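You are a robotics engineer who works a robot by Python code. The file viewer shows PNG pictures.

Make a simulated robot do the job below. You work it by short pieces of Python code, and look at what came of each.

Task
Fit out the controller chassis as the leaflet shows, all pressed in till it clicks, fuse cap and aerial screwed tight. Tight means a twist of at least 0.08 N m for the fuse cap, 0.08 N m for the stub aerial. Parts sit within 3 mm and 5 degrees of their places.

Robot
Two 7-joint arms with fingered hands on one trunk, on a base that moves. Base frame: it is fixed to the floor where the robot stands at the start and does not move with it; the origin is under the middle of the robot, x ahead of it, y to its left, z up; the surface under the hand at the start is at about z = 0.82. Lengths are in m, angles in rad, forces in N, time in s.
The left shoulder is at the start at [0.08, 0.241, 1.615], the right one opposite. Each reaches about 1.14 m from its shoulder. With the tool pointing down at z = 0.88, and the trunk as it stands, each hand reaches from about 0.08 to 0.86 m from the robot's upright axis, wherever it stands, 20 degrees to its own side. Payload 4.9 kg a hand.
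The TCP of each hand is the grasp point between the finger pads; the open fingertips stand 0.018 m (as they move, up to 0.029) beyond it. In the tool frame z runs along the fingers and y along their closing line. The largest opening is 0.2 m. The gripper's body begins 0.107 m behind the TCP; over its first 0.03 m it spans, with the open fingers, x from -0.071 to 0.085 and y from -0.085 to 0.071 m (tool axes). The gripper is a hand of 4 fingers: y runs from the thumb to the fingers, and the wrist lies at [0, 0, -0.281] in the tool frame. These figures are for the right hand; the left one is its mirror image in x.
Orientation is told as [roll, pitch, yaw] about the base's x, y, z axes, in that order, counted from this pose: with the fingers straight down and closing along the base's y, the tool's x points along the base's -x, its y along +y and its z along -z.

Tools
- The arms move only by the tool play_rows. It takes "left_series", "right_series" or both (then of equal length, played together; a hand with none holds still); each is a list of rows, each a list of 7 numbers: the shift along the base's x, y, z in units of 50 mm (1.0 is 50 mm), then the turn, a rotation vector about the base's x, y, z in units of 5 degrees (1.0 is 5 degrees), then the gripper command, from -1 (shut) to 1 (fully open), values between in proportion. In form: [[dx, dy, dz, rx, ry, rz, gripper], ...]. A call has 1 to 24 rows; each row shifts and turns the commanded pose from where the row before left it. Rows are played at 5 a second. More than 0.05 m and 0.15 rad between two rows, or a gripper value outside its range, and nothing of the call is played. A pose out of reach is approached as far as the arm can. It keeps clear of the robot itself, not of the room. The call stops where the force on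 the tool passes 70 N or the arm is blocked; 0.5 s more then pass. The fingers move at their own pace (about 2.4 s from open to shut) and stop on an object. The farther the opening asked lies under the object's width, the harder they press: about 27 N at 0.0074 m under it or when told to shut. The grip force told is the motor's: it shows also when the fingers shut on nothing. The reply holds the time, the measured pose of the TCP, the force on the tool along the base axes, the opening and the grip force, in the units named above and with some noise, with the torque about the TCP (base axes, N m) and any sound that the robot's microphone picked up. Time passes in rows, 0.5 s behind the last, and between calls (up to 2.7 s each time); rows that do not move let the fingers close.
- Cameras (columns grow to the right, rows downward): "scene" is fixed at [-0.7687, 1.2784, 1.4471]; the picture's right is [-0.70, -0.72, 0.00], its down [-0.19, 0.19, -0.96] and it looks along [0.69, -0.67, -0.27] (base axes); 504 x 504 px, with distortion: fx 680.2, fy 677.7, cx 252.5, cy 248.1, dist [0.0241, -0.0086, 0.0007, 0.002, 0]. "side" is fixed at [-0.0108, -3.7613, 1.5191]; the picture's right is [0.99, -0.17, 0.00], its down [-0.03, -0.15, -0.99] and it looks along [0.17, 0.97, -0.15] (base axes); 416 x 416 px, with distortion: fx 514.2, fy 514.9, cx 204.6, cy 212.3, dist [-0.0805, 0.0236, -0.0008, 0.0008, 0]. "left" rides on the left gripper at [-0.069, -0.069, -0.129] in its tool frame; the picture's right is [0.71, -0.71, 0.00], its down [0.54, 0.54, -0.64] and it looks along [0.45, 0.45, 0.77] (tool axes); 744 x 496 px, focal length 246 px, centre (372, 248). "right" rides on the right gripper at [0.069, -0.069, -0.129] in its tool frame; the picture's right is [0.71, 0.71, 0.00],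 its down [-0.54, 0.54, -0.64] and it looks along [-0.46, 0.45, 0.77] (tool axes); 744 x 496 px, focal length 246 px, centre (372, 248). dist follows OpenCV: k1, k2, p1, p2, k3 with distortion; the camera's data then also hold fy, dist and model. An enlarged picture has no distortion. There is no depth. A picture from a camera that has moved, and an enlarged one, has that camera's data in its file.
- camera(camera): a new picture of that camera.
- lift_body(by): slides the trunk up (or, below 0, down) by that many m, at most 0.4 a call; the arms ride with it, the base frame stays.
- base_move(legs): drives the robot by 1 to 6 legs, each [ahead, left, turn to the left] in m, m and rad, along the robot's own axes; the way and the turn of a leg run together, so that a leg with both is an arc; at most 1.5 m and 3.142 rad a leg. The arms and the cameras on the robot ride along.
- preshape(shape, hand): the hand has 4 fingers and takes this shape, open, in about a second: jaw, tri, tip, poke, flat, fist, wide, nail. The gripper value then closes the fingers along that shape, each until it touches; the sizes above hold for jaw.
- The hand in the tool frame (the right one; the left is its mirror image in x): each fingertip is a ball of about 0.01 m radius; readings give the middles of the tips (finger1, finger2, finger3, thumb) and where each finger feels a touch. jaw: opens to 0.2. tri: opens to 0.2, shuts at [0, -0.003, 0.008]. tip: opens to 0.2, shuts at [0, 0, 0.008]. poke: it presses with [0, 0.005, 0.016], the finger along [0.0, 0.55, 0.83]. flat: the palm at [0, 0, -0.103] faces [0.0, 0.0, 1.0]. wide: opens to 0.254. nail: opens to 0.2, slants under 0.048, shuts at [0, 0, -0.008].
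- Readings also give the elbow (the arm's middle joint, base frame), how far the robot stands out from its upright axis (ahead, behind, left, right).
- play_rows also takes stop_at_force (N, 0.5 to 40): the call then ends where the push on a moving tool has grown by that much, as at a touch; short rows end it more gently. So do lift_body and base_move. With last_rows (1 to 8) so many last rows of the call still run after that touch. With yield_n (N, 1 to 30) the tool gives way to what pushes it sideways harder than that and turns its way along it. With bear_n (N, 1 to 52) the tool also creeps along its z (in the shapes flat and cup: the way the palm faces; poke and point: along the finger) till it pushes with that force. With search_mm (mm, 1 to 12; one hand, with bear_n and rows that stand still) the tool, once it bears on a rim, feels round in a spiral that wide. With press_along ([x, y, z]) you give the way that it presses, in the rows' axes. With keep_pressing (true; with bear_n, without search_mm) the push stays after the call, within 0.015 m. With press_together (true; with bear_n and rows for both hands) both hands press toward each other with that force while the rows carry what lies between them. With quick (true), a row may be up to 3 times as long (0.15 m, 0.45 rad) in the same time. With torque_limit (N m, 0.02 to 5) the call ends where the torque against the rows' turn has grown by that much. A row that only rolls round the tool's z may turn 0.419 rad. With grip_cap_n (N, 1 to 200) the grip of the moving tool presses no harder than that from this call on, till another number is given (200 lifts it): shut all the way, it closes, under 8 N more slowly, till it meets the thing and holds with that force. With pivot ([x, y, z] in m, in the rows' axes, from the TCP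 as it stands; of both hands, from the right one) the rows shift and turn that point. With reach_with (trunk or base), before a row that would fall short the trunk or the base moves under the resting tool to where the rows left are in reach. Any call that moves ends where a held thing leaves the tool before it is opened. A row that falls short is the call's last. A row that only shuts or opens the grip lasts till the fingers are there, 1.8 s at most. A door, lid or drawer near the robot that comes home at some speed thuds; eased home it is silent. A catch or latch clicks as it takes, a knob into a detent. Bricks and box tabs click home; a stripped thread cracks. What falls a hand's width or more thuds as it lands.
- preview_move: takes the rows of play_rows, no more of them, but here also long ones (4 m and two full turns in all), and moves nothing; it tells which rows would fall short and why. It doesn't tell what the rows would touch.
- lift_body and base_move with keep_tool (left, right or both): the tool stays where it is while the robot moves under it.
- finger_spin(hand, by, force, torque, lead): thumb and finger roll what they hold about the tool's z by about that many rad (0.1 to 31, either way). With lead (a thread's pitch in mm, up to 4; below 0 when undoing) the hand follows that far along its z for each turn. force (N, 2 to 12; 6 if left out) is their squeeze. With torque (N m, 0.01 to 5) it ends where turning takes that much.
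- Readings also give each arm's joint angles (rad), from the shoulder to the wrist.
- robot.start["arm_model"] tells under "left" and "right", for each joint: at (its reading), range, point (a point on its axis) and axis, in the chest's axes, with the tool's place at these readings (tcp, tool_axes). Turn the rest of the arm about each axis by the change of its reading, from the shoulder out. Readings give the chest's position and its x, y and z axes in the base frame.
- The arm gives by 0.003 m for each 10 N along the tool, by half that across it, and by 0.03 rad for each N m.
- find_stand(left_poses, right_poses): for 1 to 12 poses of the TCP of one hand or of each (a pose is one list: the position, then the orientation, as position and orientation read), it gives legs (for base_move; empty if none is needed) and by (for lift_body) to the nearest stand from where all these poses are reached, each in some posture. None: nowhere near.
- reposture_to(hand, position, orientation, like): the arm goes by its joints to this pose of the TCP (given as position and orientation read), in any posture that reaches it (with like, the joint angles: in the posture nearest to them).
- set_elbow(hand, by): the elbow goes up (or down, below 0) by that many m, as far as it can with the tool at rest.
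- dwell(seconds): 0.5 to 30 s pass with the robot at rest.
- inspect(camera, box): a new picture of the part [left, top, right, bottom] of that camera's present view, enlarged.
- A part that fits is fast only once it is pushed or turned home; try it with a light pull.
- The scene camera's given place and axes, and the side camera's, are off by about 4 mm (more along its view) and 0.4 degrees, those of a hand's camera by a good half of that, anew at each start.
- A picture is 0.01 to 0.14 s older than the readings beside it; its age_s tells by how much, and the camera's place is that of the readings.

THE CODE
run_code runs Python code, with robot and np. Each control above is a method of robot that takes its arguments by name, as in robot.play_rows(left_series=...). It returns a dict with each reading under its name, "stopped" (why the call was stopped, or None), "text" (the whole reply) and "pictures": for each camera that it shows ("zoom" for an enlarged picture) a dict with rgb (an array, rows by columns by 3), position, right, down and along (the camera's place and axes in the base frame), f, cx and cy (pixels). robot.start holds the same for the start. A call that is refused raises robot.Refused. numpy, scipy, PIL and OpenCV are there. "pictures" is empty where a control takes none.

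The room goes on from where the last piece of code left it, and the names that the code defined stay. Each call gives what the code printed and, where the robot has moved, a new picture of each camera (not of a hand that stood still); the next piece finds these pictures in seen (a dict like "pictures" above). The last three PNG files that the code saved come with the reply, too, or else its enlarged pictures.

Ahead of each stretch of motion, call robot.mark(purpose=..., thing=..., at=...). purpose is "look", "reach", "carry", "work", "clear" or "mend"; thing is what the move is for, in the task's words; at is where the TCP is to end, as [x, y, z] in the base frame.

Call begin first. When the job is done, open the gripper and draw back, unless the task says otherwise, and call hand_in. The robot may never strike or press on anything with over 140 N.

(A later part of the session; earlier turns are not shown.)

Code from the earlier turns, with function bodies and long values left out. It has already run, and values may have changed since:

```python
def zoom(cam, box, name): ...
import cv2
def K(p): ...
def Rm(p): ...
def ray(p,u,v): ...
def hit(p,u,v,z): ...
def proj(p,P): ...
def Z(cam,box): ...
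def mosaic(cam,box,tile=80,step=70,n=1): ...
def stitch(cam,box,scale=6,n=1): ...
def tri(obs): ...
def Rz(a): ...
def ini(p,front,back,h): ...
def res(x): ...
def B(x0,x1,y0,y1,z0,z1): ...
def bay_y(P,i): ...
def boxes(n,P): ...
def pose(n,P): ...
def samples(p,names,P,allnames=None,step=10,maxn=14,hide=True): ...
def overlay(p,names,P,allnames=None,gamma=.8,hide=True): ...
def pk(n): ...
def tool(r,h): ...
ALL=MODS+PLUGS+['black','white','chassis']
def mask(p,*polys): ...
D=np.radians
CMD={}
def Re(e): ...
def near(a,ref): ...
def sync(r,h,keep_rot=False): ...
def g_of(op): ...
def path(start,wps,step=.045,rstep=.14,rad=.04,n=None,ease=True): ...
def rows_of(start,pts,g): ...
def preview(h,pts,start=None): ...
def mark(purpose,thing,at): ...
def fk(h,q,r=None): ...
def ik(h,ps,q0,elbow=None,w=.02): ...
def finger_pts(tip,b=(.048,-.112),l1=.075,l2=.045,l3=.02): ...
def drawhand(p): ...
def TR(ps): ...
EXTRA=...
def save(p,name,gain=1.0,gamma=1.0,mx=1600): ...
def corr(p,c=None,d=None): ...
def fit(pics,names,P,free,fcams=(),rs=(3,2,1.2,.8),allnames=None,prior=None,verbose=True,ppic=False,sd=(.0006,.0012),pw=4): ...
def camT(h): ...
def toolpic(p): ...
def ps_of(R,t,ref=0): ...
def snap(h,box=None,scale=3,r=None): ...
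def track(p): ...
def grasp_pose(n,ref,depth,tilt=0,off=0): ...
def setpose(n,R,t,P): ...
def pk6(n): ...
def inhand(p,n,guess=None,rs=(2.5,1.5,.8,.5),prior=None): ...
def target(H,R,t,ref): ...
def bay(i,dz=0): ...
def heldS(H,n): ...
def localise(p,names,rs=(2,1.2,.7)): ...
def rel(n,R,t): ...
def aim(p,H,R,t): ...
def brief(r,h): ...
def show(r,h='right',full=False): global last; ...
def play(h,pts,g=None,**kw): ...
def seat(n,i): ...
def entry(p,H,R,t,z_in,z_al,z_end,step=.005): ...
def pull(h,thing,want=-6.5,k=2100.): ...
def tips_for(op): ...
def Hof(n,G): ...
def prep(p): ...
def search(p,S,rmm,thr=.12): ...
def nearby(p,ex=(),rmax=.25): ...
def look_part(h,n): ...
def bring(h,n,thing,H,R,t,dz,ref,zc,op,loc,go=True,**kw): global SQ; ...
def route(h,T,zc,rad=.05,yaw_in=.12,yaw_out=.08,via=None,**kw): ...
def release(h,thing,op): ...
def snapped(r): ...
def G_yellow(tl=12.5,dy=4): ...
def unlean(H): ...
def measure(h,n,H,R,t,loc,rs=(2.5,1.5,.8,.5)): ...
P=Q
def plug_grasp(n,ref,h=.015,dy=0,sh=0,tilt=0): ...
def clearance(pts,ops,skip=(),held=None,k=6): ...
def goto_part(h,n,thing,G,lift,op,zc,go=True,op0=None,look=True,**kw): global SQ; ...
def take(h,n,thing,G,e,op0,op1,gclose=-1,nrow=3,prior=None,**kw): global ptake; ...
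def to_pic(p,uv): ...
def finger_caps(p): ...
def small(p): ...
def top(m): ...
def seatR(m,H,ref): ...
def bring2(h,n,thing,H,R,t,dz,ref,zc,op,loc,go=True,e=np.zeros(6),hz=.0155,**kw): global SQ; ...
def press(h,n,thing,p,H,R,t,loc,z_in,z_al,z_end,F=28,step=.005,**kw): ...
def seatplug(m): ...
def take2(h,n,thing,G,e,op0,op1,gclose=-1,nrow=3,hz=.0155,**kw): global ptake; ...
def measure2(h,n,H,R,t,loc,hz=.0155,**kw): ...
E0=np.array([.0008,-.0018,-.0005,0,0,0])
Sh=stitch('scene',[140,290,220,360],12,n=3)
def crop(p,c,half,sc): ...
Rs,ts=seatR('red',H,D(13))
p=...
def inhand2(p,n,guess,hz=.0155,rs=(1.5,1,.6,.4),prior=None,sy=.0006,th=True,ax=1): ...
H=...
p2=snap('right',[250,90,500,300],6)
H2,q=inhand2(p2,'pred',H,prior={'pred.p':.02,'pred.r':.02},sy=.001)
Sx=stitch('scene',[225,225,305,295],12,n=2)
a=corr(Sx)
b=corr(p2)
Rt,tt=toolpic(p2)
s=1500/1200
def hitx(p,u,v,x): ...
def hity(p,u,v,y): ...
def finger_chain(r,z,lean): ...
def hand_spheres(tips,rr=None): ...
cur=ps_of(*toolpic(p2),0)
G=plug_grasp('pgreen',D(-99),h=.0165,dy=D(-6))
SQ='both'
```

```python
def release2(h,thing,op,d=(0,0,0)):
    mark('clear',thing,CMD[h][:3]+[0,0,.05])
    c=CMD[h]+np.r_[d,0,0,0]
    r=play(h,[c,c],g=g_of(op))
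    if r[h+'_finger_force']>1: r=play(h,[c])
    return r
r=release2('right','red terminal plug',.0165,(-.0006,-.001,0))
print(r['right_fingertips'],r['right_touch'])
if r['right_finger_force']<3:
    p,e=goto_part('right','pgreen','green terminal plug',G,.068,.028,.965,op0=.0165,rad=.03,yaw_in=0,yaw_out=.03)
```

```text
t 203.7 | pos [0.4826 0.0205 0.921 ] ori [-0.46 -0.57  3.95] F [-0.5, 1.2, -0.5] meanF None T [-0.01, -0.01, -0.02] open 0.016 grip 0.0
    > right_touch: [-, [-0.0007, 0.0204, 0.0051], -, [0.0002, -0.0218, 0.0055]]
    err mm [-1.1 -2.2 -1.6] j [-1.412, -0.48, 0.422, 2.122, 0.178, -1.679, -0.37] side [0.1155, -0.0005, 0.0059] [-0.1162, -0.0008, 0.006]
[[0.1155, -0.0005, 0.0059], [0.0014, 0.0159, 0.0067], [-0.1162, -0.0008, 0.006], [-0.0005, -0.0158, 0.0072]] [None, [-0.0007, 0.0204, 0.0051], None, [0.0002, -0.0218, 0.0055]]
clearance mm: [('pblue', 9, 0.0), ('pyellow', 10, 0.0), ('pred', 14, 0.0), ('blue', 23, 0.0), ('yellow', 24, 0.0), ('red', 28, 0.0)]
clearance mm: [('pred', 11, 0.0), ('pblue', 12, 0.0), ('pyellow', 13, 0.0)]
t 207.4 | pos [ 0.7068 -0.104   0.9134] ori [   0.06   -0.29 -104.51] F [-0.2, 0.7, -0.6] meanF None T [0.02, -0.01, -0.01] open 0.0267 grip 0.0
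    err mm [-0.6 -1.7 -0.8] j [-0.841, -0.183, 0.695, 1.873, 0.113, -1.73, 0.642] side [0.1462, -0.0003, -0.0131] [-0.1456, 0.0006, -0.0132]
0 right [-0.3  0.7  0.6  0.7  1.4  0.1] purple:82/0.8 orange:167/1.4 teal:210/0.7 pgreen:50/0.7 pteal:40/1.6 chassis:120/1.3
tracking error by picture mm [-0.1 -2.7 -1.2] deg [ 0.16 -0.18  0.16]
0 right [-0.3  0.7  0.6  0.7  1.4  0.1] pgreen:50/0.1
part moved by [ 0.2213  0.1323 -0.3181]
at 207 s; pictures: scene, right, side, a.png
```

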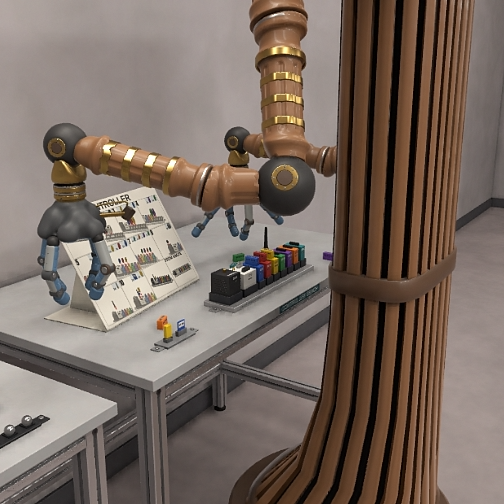

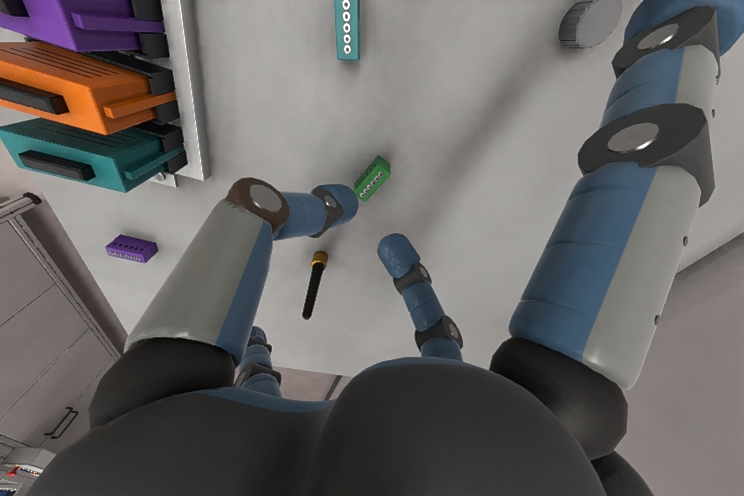

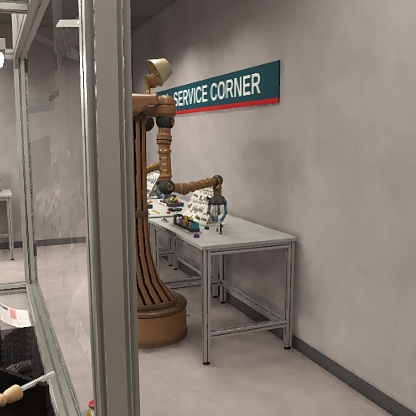

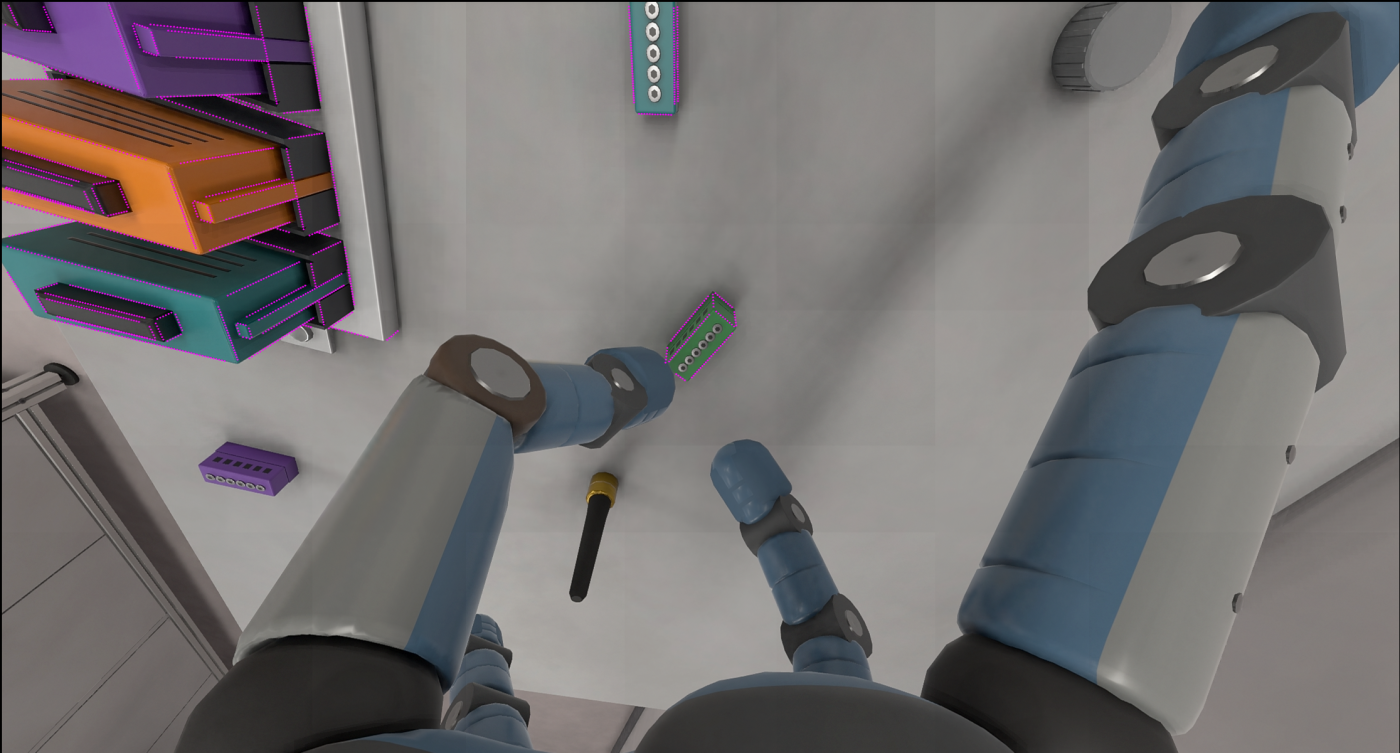

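```python
pAer1=snap('right',[280,240,360,330],8);pAer1['d']=p['d']
pCap1=snap('right',[540,0,640,66],8);pCap1['d']=p['d']
def dots(p,Xs,name,gamma=.8):
    im=np.clip(255*(p['rgb']/255.)**gamma,0,255).astype(np.uint8).copy()
    for u,v in proj(corr(p),np.array(Xs)): cv2.circle(im,(int(round(u*16)),int(round(v*16))),20,(255,0,255),-1,cv2.LINE_AA,4)
    save(im,name)
def ring(c,r,R=np.eye(3),n=40): return [np.array(c)+R@np.array([r*np.cos(a),r*np.sin(a),0]) for a in np.linspace(0,2*np.pi,n,endpoint=False)]
dots(pAer1,ring([.7079,-.2228,P['zt']],.0075)+ring([.7079,-.2228,P['zt']+.016],.0075)+ring([.7079,-.2228,.9081],.003),'a.png')
dots(pCap1,ring([.773,.056,P['zt']],.011)+ring([.773,.056,P['zt']+.016],.011),'b.png')
Sx=stitch('scene',[225,225,305,295],12,n=2);save(Sx,'c.png',gamma=.8)
```

```text
at 207 s; pictures: a.png, b.png, c.png
```

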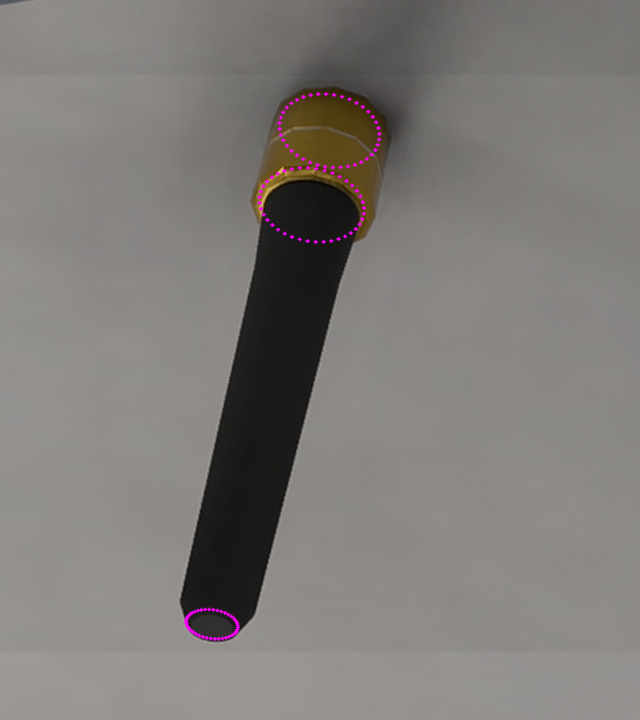

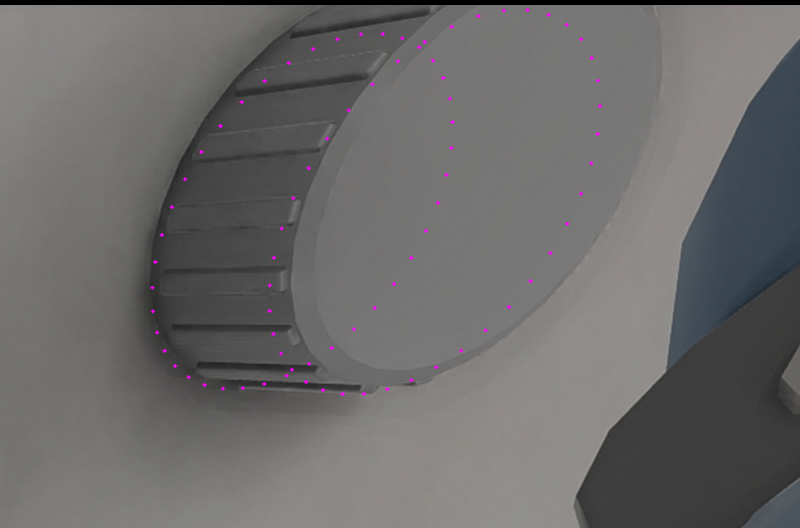

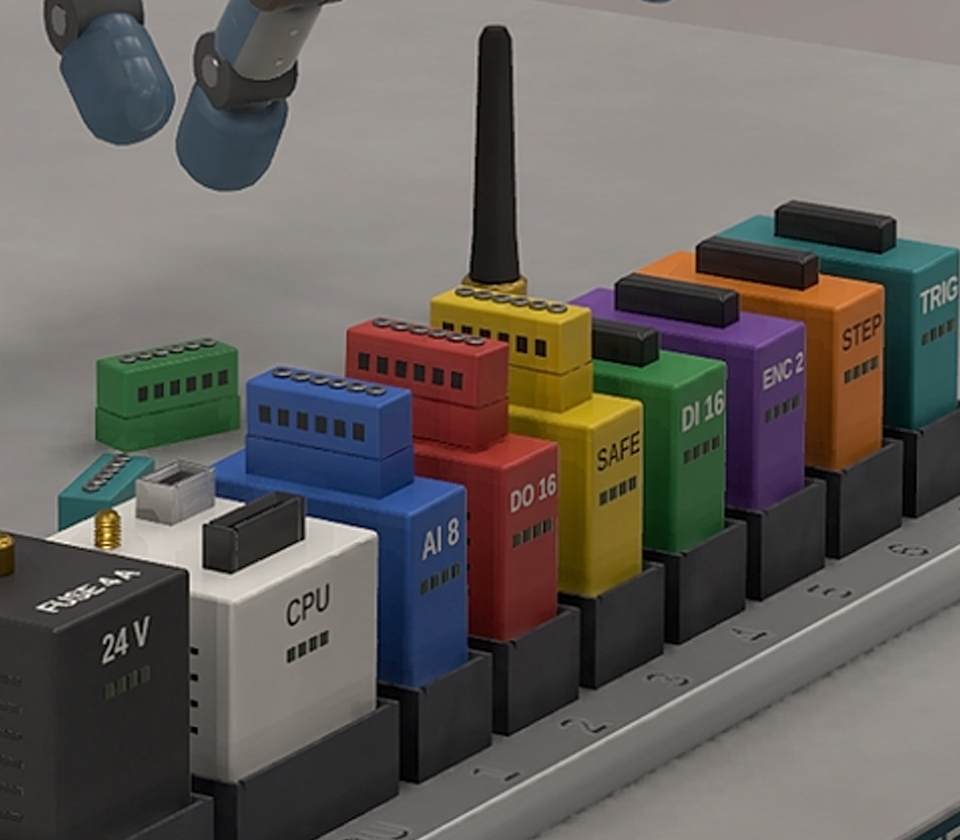

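```python
EXTRA['aerialbase']=(np.eye(3),np.array([.7079,-.2228,.8297]),np.array([.009,.009,.008]))
EXTRA['cap']=(np.eye(3),np.array([.774,.057,.831]),np.array([.013,.013,.0095]))
G=plug_grasp('pgreen',CMD['right'][5],h=.0172,dy=D(-6))
SQ=False;clearance([G+[0,0,.068,0,0,0],G],.028)
H=take2('right','pgreen','green terminal plug',G,e,.028,.026,nrow=5,hz=.017)
print(last['right_fingertips'])
```

```text
clearance mm: [('pgreen', 6, 1.0), ('table', 7, 1.0), ('aerial', 11, 1.0), ('cap', 15, 1.0), ('aerialbase', 27, 1.0), ('pteal', 49, 1.0)]
t 210.3 | pos [ 0.7061 -0.1008  0.8473] ori [  -0.29   -0.17 -104.74] F [0.7, -0.7, 0.2] meanF [0.07, 0.02, 0.16] T [-0.01, 0.01, -0.04] open 0.0105 grip 26.7
    > right_touch: [-, [-0.0012, 0.0081, 0.0063], -, [-0.0002, -0.0054, 0.0068]]
    err mm [-1.7 -1.3 -0.8] j [-0.871, -0.178, 0.705, 1.709, 0.117, -1.576, 0.651] side [0.1307, 0.0, -0.003] [-0.1309, -0.0001, -0.0021]
0 right [] pgreen:58/0.3
in hand: bottom centre mm [ 0.1  0.6 24.8] axes x [ 1.    -0.03  -0.002] z [-0.002 -0.001 -1.   ] off mid-plane -0.0
world tilt deg [0.23 0.  ] z 1.5
[[0.1307, 0.0, -0.003], [-0.0006, 0.0142, 0.0068], [-0.1309, -0.0001, -0.0021], [-0.0002, -0.013, 0.006]]
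at 210 s; pictures: scene, right, side, a.png
```

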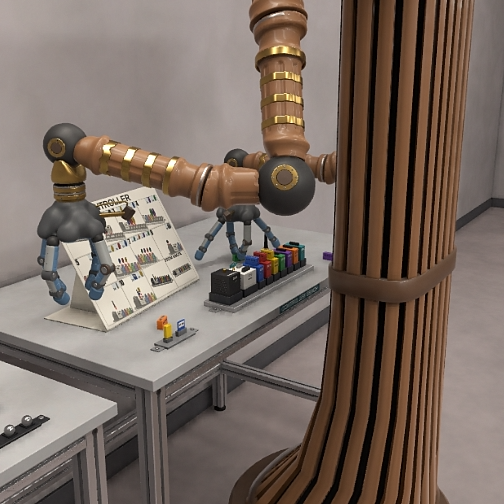

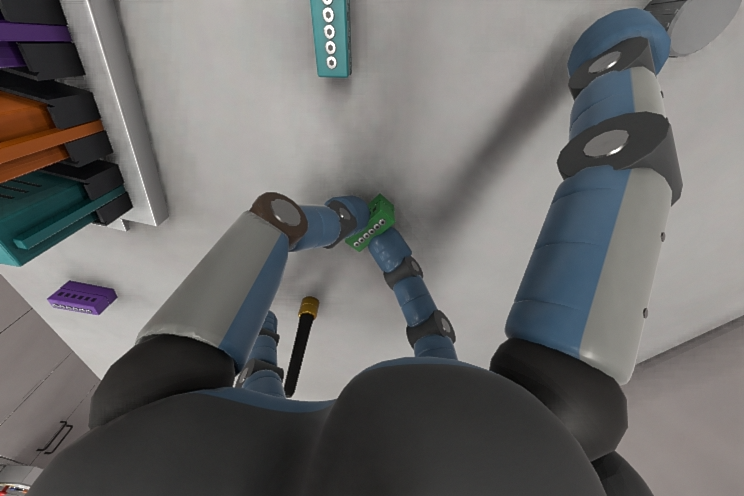

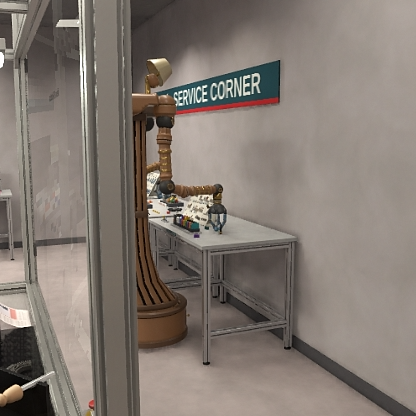

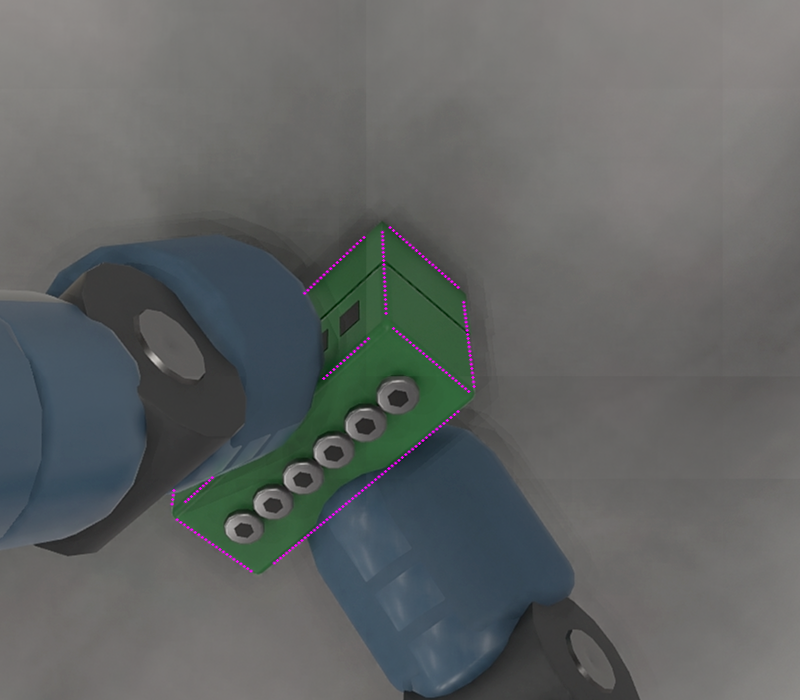

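```python
pAer2=snap('right',[265,285,345,405],8);pPur=snap('right',[20,250,144,332],6)
Rs,ts=seatR('green',H,D(13))
bring2('right','pgreen','green terminal plug',H,Rs,ts,.0125,D(13),.965,.008,[],go=False,e=E0,rad=.03,yaw_in=0,yaw_out=.03)
clearance([target(H,Rs,ts,D(13))],.008,skip=['pgreen'])
```

```text
target [ 0.5051 -0.0514  0.9352] [-0.4 -0.1 11.4]
clearance mm: [('green', 5, 17.0), ('pyellow', 5, 17.0), ('aerial', 13, 0.0), ('yellow', 18, 17.0), ('purple', 21, 17.0), ('aerialbase', 25, 0.0)]
18 rows: every row is in reach
right fingertips at the last pose, as now bent (base frame): [[0.375, -0.077, 0.938], [0.501, -0.037, 0.928], [0.632, -0.025, 0.938], [0.506, -0.064, 0.928]]
clearance mm: [('pyellow', -3, 0.0), ('green', 3, 0.0), ('purple', 10, 0.0), ('yellow', 10, 0.0), ('pred', 25, 0.0), ('orange', 35, 0.0)]
at 210 s; pictures: scene, side, 1078_zoom.png, 1079_zoom.png, 1080_zoom.png
```

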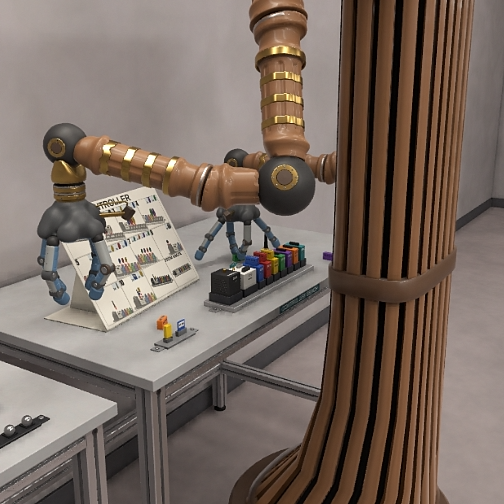

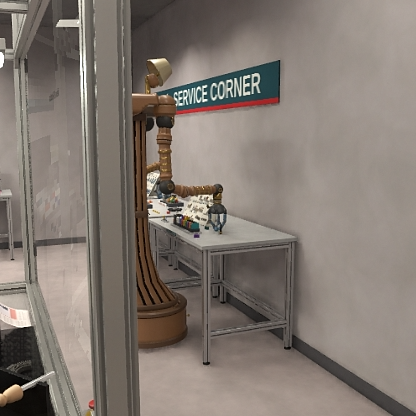

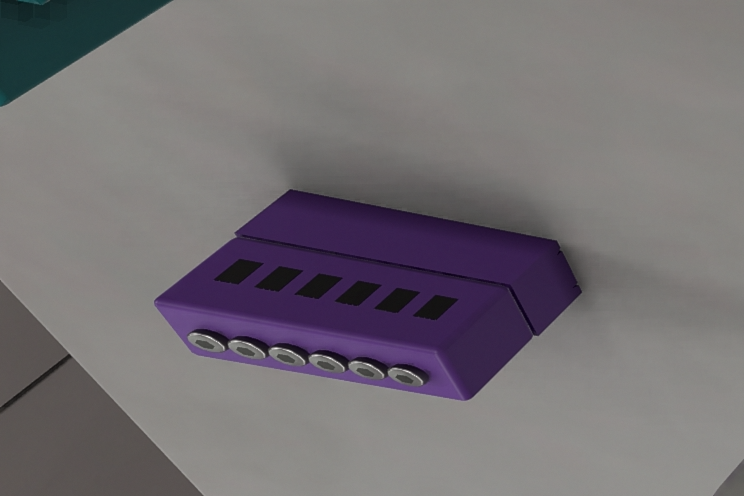

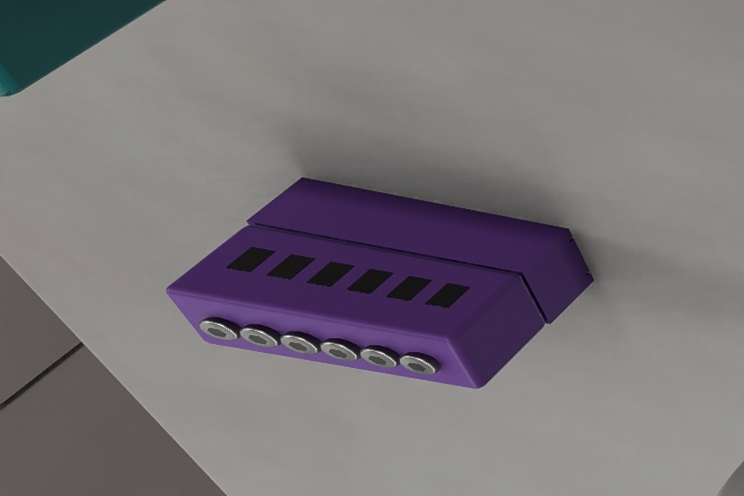

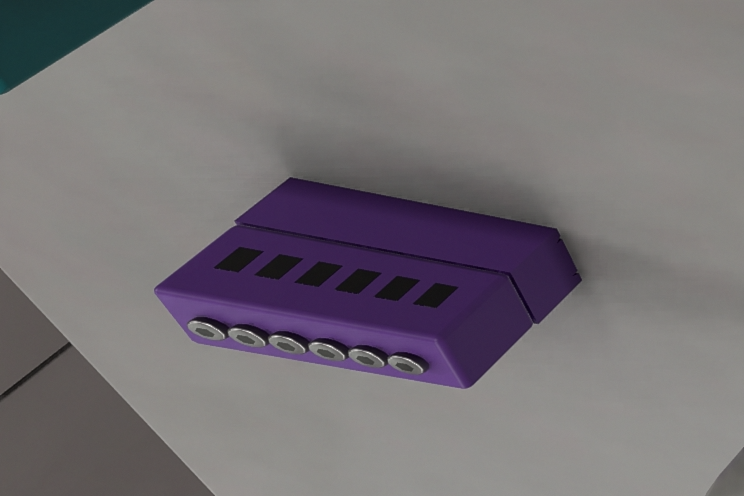

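```python
p,H=bring2('right','pgreen','green terminal plug',H,Rs,ts,.0125,D(13),.965,.008,['chassis','green','purple','orange','yellow'],e=E0,hz=.017,rad=.03,yaw_in=0,yaw_out=.03)
```

```text
target [ 0.5051 -0.0514  0.9352] [-0.4 -0.1 11.4]
clearance mm: [('green', 5, 17.0), ('pyellow', 5, 17.0), ('aerial', 13, 0.0), ('yellow', 18, 17.0), ('purple', 21, 17.0), ('aerialbase', 25, 0.0)]
t 214.5 | pos [ 0.5008 -0.052   0.9355] ori [-0.06  0.06 11.46] F [-0.1, -0.2, 0.1] meanF None T [-0.03, -0.01, 0.03] open 0.0106 grip 26.9
    > right_touch: [-, [-0.0008, 0.0079, 0.0071], -, [0.0002, -0.0057, 0.0071]]
    err mm [-3.5 -2.4 -0.2] j [-1.395, -0.642, 0.487, 2.211, 0.284, -1.625, -0.545] side [0.115, -0.0004, 0.0057] [-0.1151, 0.0004, 0.0069]
0 right [-0.8 -0.7 -0.5  1.7  0.7  0.7] chassis:356/0.2 green:47/0.7 purple:142/1.2 orange:156/0.8 yellow:37/1.6
tracking error by picture mm [-1.2 -2.5 -0.4] deg [0.27 0.33 0.13]
0 right [-0.8 -0.7 -0.5  1.7  0.7  0.7] pgreen:67/0.5
in hand: bottom centre mm [ 0.2  0.6 24.7] axes x [ 1.    -0.023 -0.003] z [-0.003 -0.002 -1.   ] off mid-plane -0.0
pgreen offset in seat frame mm [ 2.3  0.1 12.7] deg [-0.31 -0.38 -0.27]
at 214 s; pictures: scene, right, side, a.png
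```

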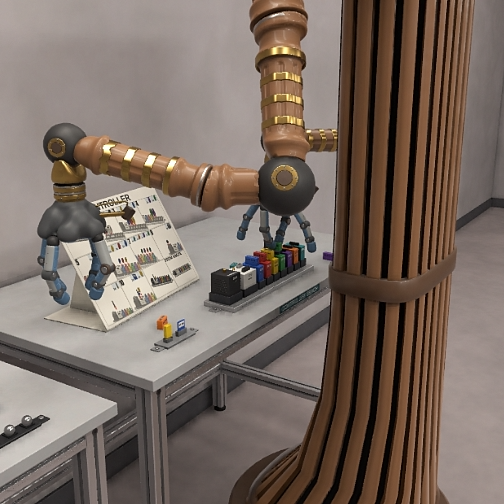

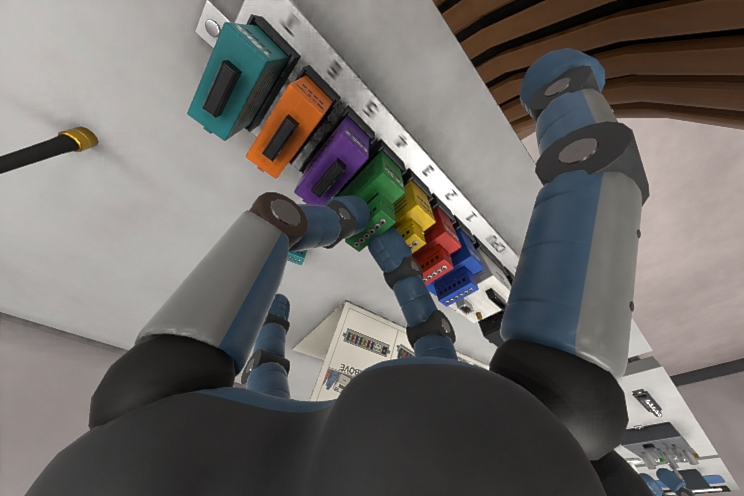

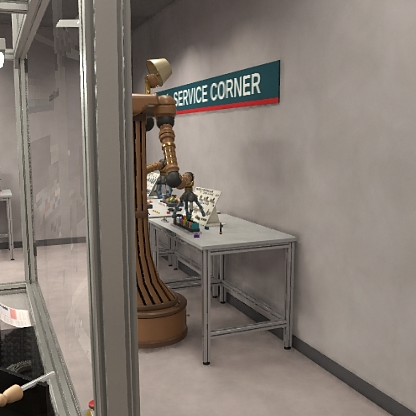

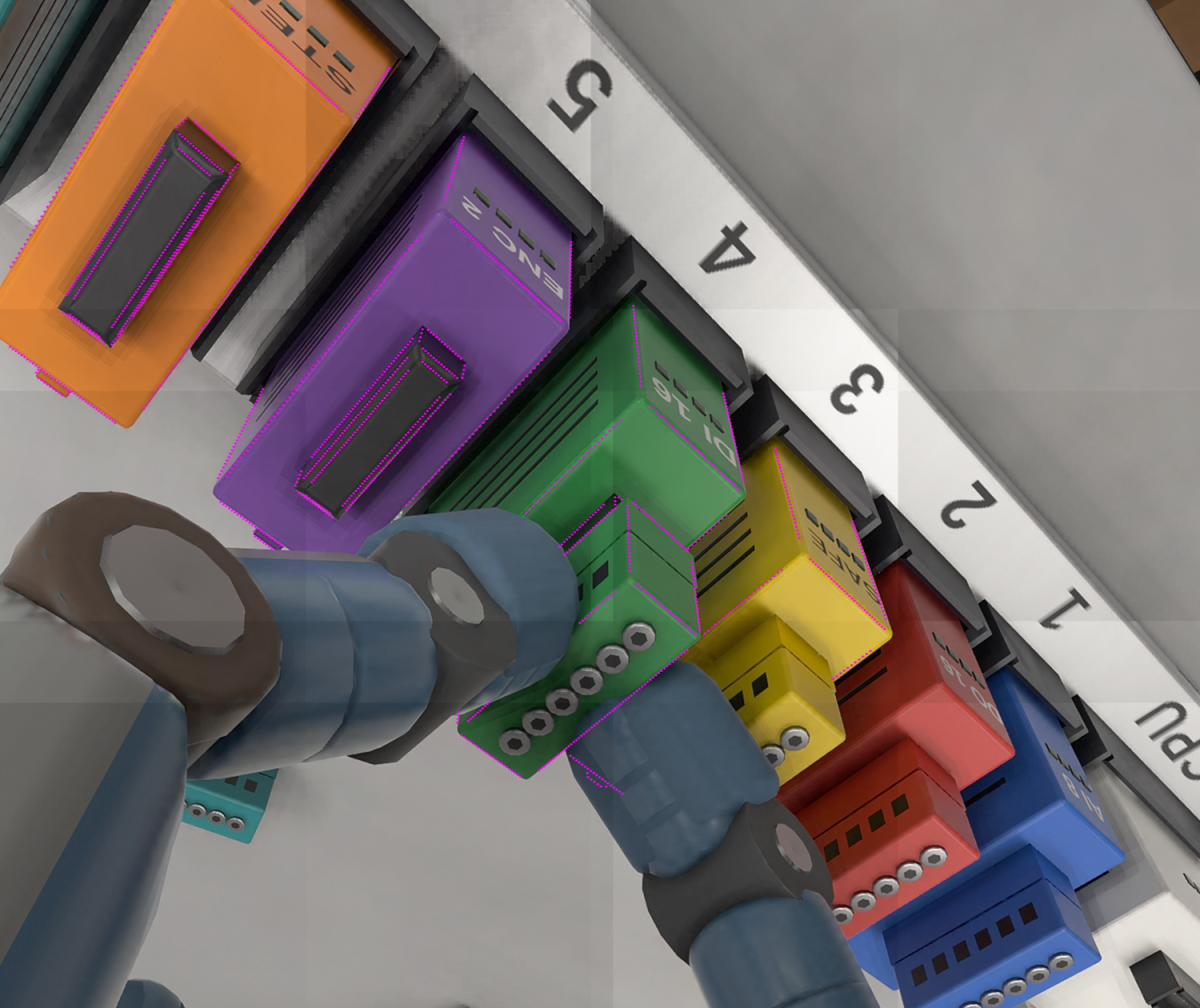

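```python
r=press('right','pgreen','green terminal plug',p,H,Rs,ts,[],.0105,.007,-.006,F=22,step=.004)
print(snapped(r),r['stopped'])
if snapped(r):
    r=pull('right','green terminal plug',-4,k=2400)
p2=snap('right',[250,90,500,300],6);p2['d']=p['d']
localise(p2,['chassis','green','purple','yellow'])
H2,q=inhand2(p2,'pgreen',H,prior={'pgreen.p':.02,'pgreen.r':.02},sy=.001);rel('pgreen',Rs,ts)
save(overlay(q,['pgreen','green'],P,ALL,gamma=.7),'a.png',mx=1200)
```

```text
t 216.3 | pos [ 0.5057 -0.0504  0.9231] ori [-0.34 -0.74 11.92] F [0.1, -3.3, 15.1] meanF None T [0.21, 0.08, 0.03] open 0.0113 grip 27.1
    > right_touch: [-, [0.0, 0.0122, 0.0061], -, [-0.0003, -0.0077, 0.0062]]
    > heard: snap
    err mm [-0.6 -1.4  6.1] j [-1.412, -0.642, 0.482, 2.176, 0.267, -1.587, -0.541] side [0.115, -0.0004, 0.0057] [-0.1151, 0.0004, 0.0069]
True None
t 217.2 | pos [ 0.5064 -0.0517  0.9224] ori [-0.57 -0.74 12.03] F [-0.1, -0.1, -4.1] meanF [-0.42, 0.6, -3.93] T [0.04, -0.01, -0.02] open 0.0106 grip 27.3
    > right_touch: [-, [0.0006, 0.0079, 0.0071], -, [0.0, -0.0063, 0.0068]]
    err mm [ 0.1 -2.7 -2.6] j [-1.412, -0.641, 0.482, 2.18, 0.264, -1.597, -0.539] side [0.115, -0.0004, 0.0057] [-0.1151, 0.0004, 0.0069]
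0 right [-0.4  0.6 -0.2  0.2  0.4  0.4] chassis:314/0.4 green:50/3.1 purple:138/1.7 yellow:46/2.0
0 right [-0.4  0.6 -0.2  0.2  0.4  0.4] pgreen:73/0.5
in hand: bottom centre mm [ 1.5  0.7 24.2] axes x [ 0.998 -0.045 -0.043] z [-0.044 -0.02  -0.999] off mid-plane -0.2
pgreen offset in seat frame mm [0.2 0.  0.7] deg [-0.89 -1.87  1.49]
at 217 s; pictures: scene, right, side, a.png
```

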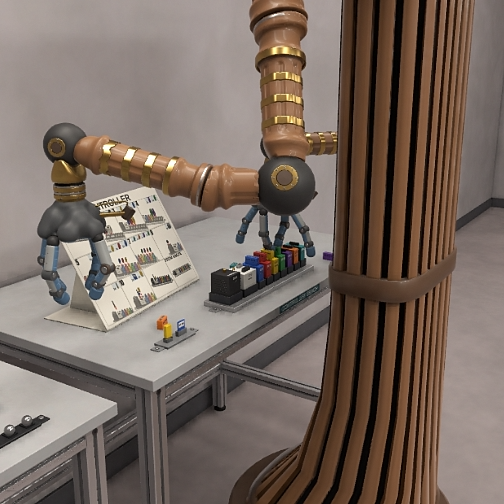

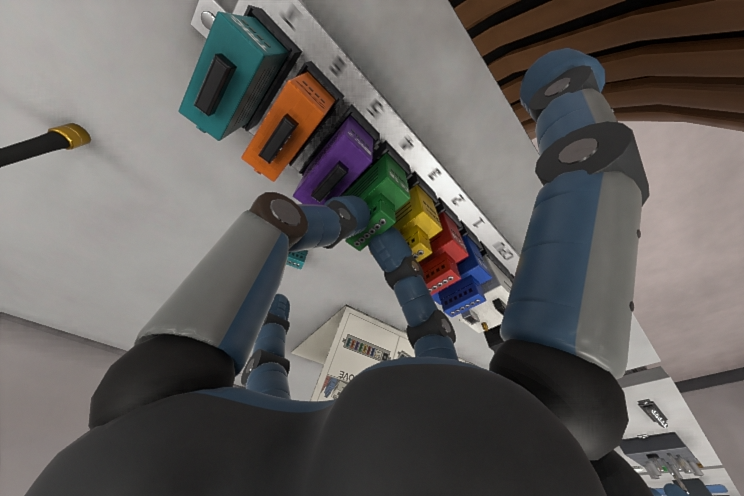

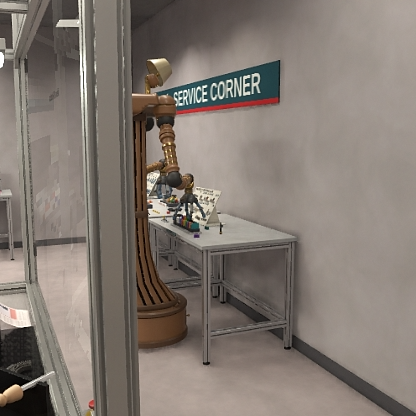

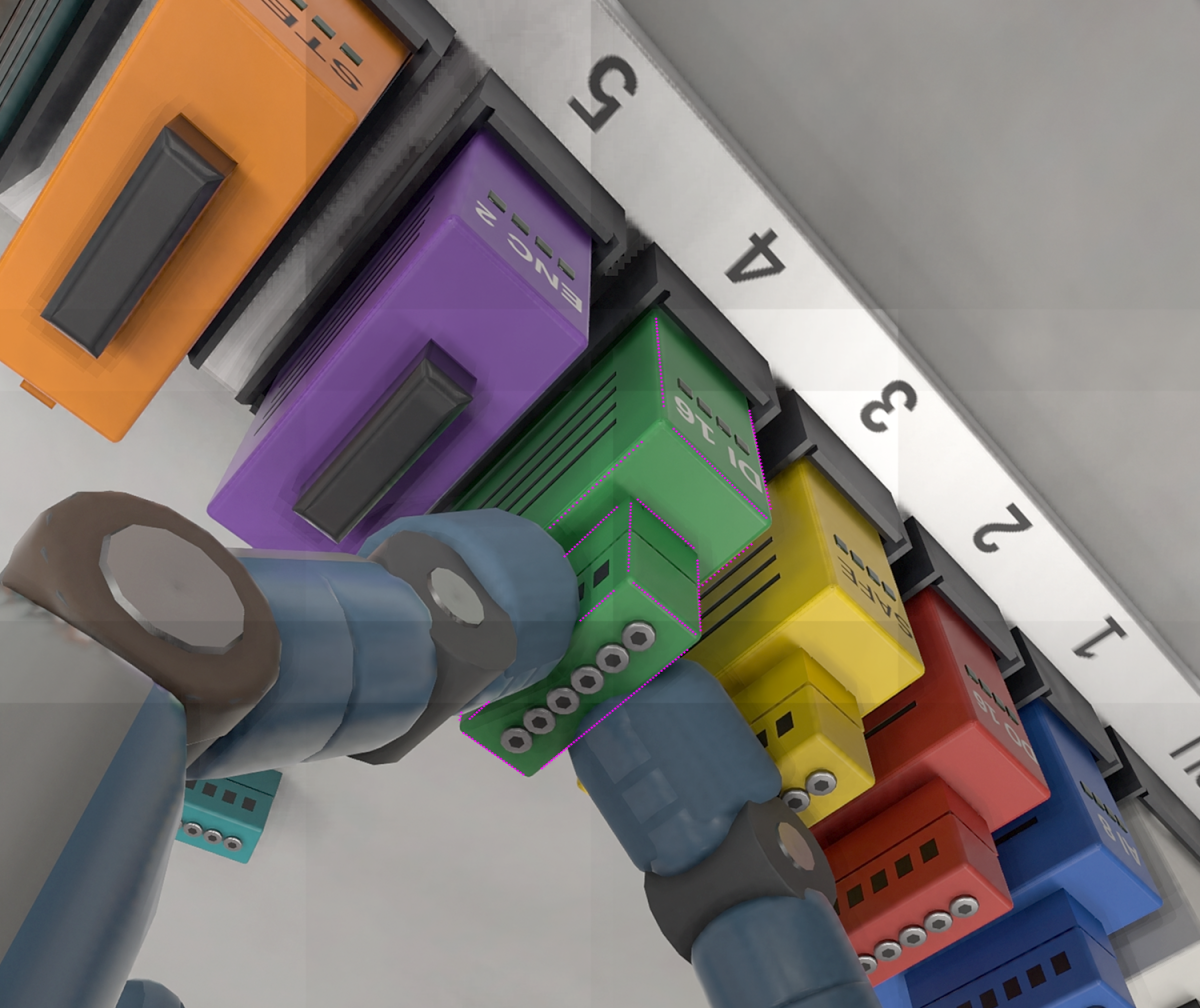

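```python
seatplug('green')
G=plug_grasp('ppurple',D(11),h=.0172)
pts=route('right',G+[0,0,.035,0,0,0],.96,rad=.03,yaw_in=0,yaw_out=.0);SQ=False
clearance(pts[1:],.028);clearance([G+[0,0,.035,0,0,0],G],.028);SQ='both';clearance([G],.01,skip=['ppurple'])
print(np.round(pts,3))
```

```text
clearance mm: [('pgreen', 23, 0.0), ('ppurple', 24, 7.0), ('purple', 35, 0.5), ('orange', 35, 1.25), ('teal', 36, 1.0), ('green', 37, 0.0)]
clearance mm: [('ppurple', 6, 1.0), ('table', 7, 1.0), ('teal', 53, 1.0), ('aerialbase', 57, 1.0), ('aerial', 58, 0.0), ('chassis', 59, 1.0)]
clearance mm: [('table', 7, 0.0), ('aerialbase', 57, 0.0), ('aerial', 58, 0.0), ('teal', 61, 0.0), ('chassis', 66, 0.0), ('orange', 99, 0.0)]
[[ 0.506 -0.05   0.949 -0.012 -0.009  0.204]
 [ 0.508 -0.091  0.96  -0.01  -0.007  0.201]
 [ 0.511 -0.136  0.96  -0.008 -0.006  0.199]
 [ 0.513 -0.18   0.96  -0.006 -0.004  0.196]
 [ 0.515 -0.225  0.96  -0.004 -0.003  0.194]
 [ 0.518 -0.27   0.96  -0.002 -0.001  0.191]
 [ 0.52  -0.309  0.946 -0.    -0.     0.189]
 [ 0.52  -0.312  0.902  0.     0.     0.189]
 [ 0.52  -0.312  0.882  0.     0.     0.189]]
at 217 s; pictures: none, as the robot has not moved
```

```python
r=release2('right','green terminal plug',.018,(.0002,-.0016,0))
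if r['right_finger_force']<3:
    p,e=goto_part('right','ppurple','purple terminal plug',G,.035,.028,.96,op0=.018,rad=.03,yaw_in=0,yaw_out=0)
```

```text
t 218.1 | pos [ 0.5051 -0.053   0.9247] ori [-0.69 -0.74 12.03] F [0.3, 0.3, 0.5] meanF None T [0.04, -0.05, 0.01] open 0.0166 grip 0.1
    > right_touch: [-, [0.0002, 0.0219, 0.0071], -, -]
    err mm [-1.4 -2.4 -0.3] j [-1.412, -0.644, 0.482, 2.183, 0.265, -1.599, -0.541] side [0.1163, 0.0001, 0.0049] [-0.1157, -0.0001, 0.0052]
clearance mm: [('pyellow', 12, 0.0), ('pgreen', 14, 0.25), ('ppurple', 24, 8.0), ('purple', 26, 0.0), ('yellow', 27, 0.0), ('green', 28, 0.25)]
clearance mm: [('pgreen', 13, 0.0), ('pyellow', 14, 0.0), ('green', 27, 0.0)]
t 221.0 | pos [ 0.52   -0.3118  0.8822] ori [ 0.   -0.17 11.06] F [-0.2, 0.2, -0.3] meanF None T [-0.01, -0.02, 0.01] open 0.0272 grip 0.1
    err mm [0.2 0.1 0.3] j [-0.888, -0.934, 0.565, 2.087, 0.466, -1.265, -1.164] side [0.1455, -0.0001, -0.0121] [-0.1463, 0.0006, -0.0126]
0 right [-1.7 -0.3 -1.2  0.5 -0.6  0.1] purple:1/2.4 orange:23/0.4 teal:32/1.7 ppurple:46/0.2 chassis:79/0.3
tracking error by picture mm [ 0.4 -0.7  0.5] deg [ 0.02 -0.25  0.23]
0 right [-1.7 -0.3 -1.2  0.5 -0.6  0.1] ppurple:49/0.2
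part moved by [ 0.0005  0.0024 -0.193 ]
at 221 s; pictures: scene, right, side, a.png
```

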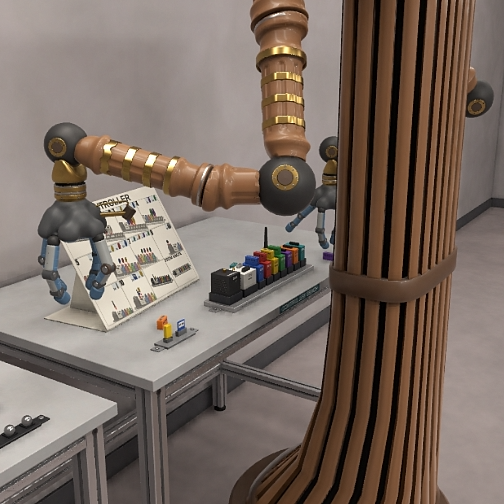

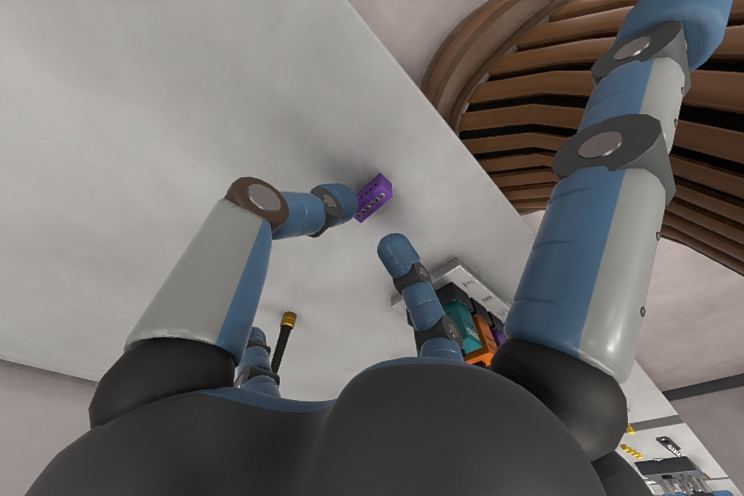

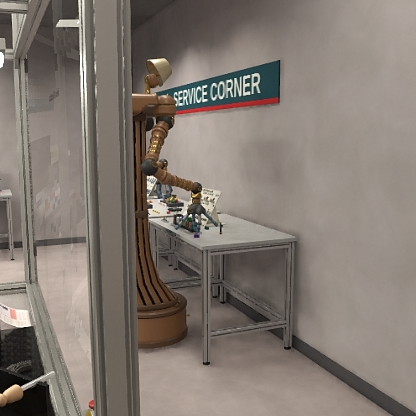

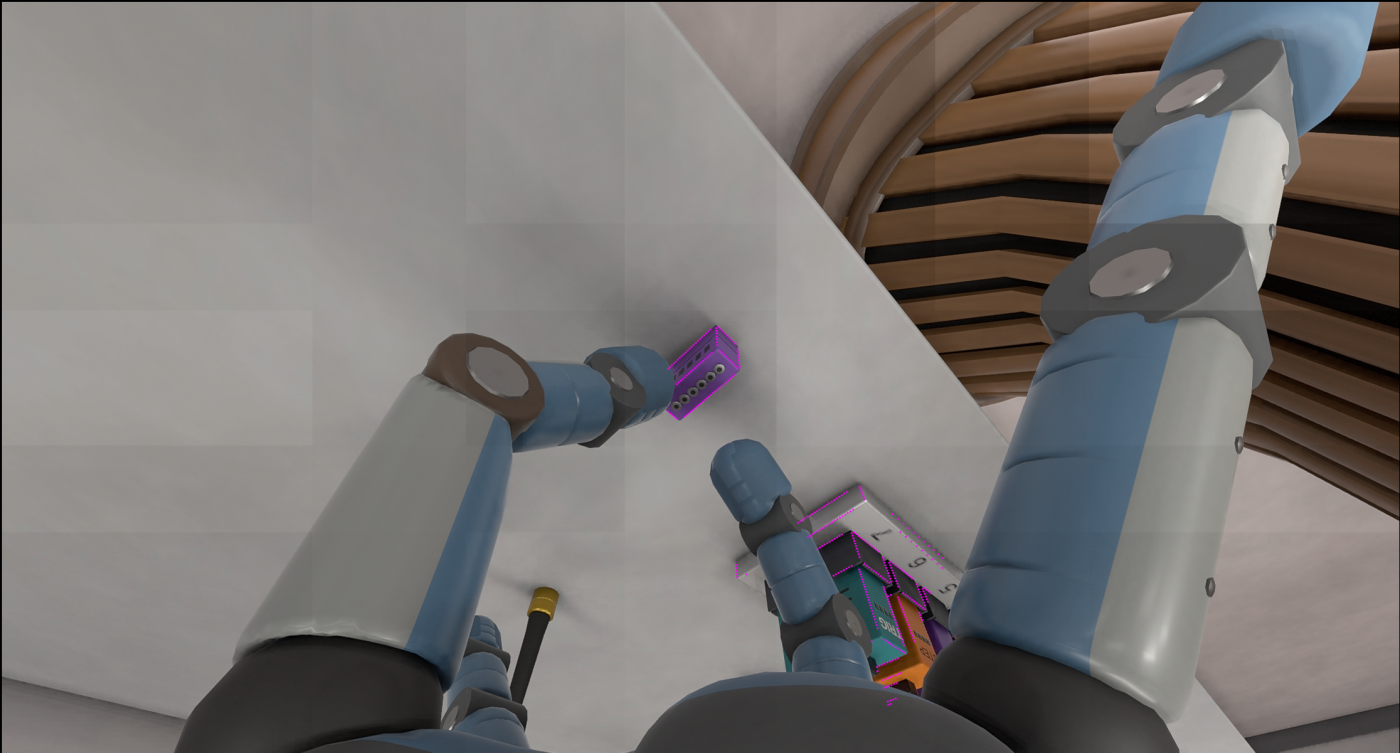

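```python
G=plug_grasp('ppurple',CMD['right'][5],h=.0175)
H=take2('right','ppurple','purple terminal plug',G,e,.028,.026,nrow=3,hz=.017)
Rs,ts=seatR('purple',H,D(13))
T=target(H,Rs,ts+Rs[:,2]*.0125,D(13));SQ='both'
clearance(route('right',T-E0,.96,rad=.03,yaw_in=0,yaw_out=0),.008,skip=['ppurple','table'],held=heldS(H,'ppurple'))
```

```text
t 223.4 | pos [ 0.5185 -0.3123  0.8465] ori [ 0.06 -0.23 10.6 ] F [-0.3, 1.2, -0.1] meanF [0.06, 0.13, 0.12] T [0.01, -0.04, 0.0] open 0.0096 grip 26.1
    > right_touch: [-, [0.0, 0.0072, 0.0085], -, [-0.0002, -0.0059, 0.0072]]
    err mm [-0.9 -1.  -0.2] j [-0.89, -0.897, 0.543, 1.995, 0.447, -1.206, -1.173] side [0.1309, 0.0004, -0.0012] [-0.1304, 0.0006, -0.0024]
0 right [] ppurple:70/0.4
in hand: bottom centre mm [-0.6  0.3 23.3] axes x [1.    0.009 0.   ] z [ 0. -0. -1.] off mid-plane 0.1
world tilt deg [-0.06  0.19] z 1.0
clearance mm: [('pgreen', 4, 8.0), ('purple', 5, 8.0), ('green', 17, 8.0), ('orange', 20, 8.0), ('pyellow', 29, 8.0), ('teal', 31, 5.25)]
at 223 s; pictures: scene, right, side, a.png
```

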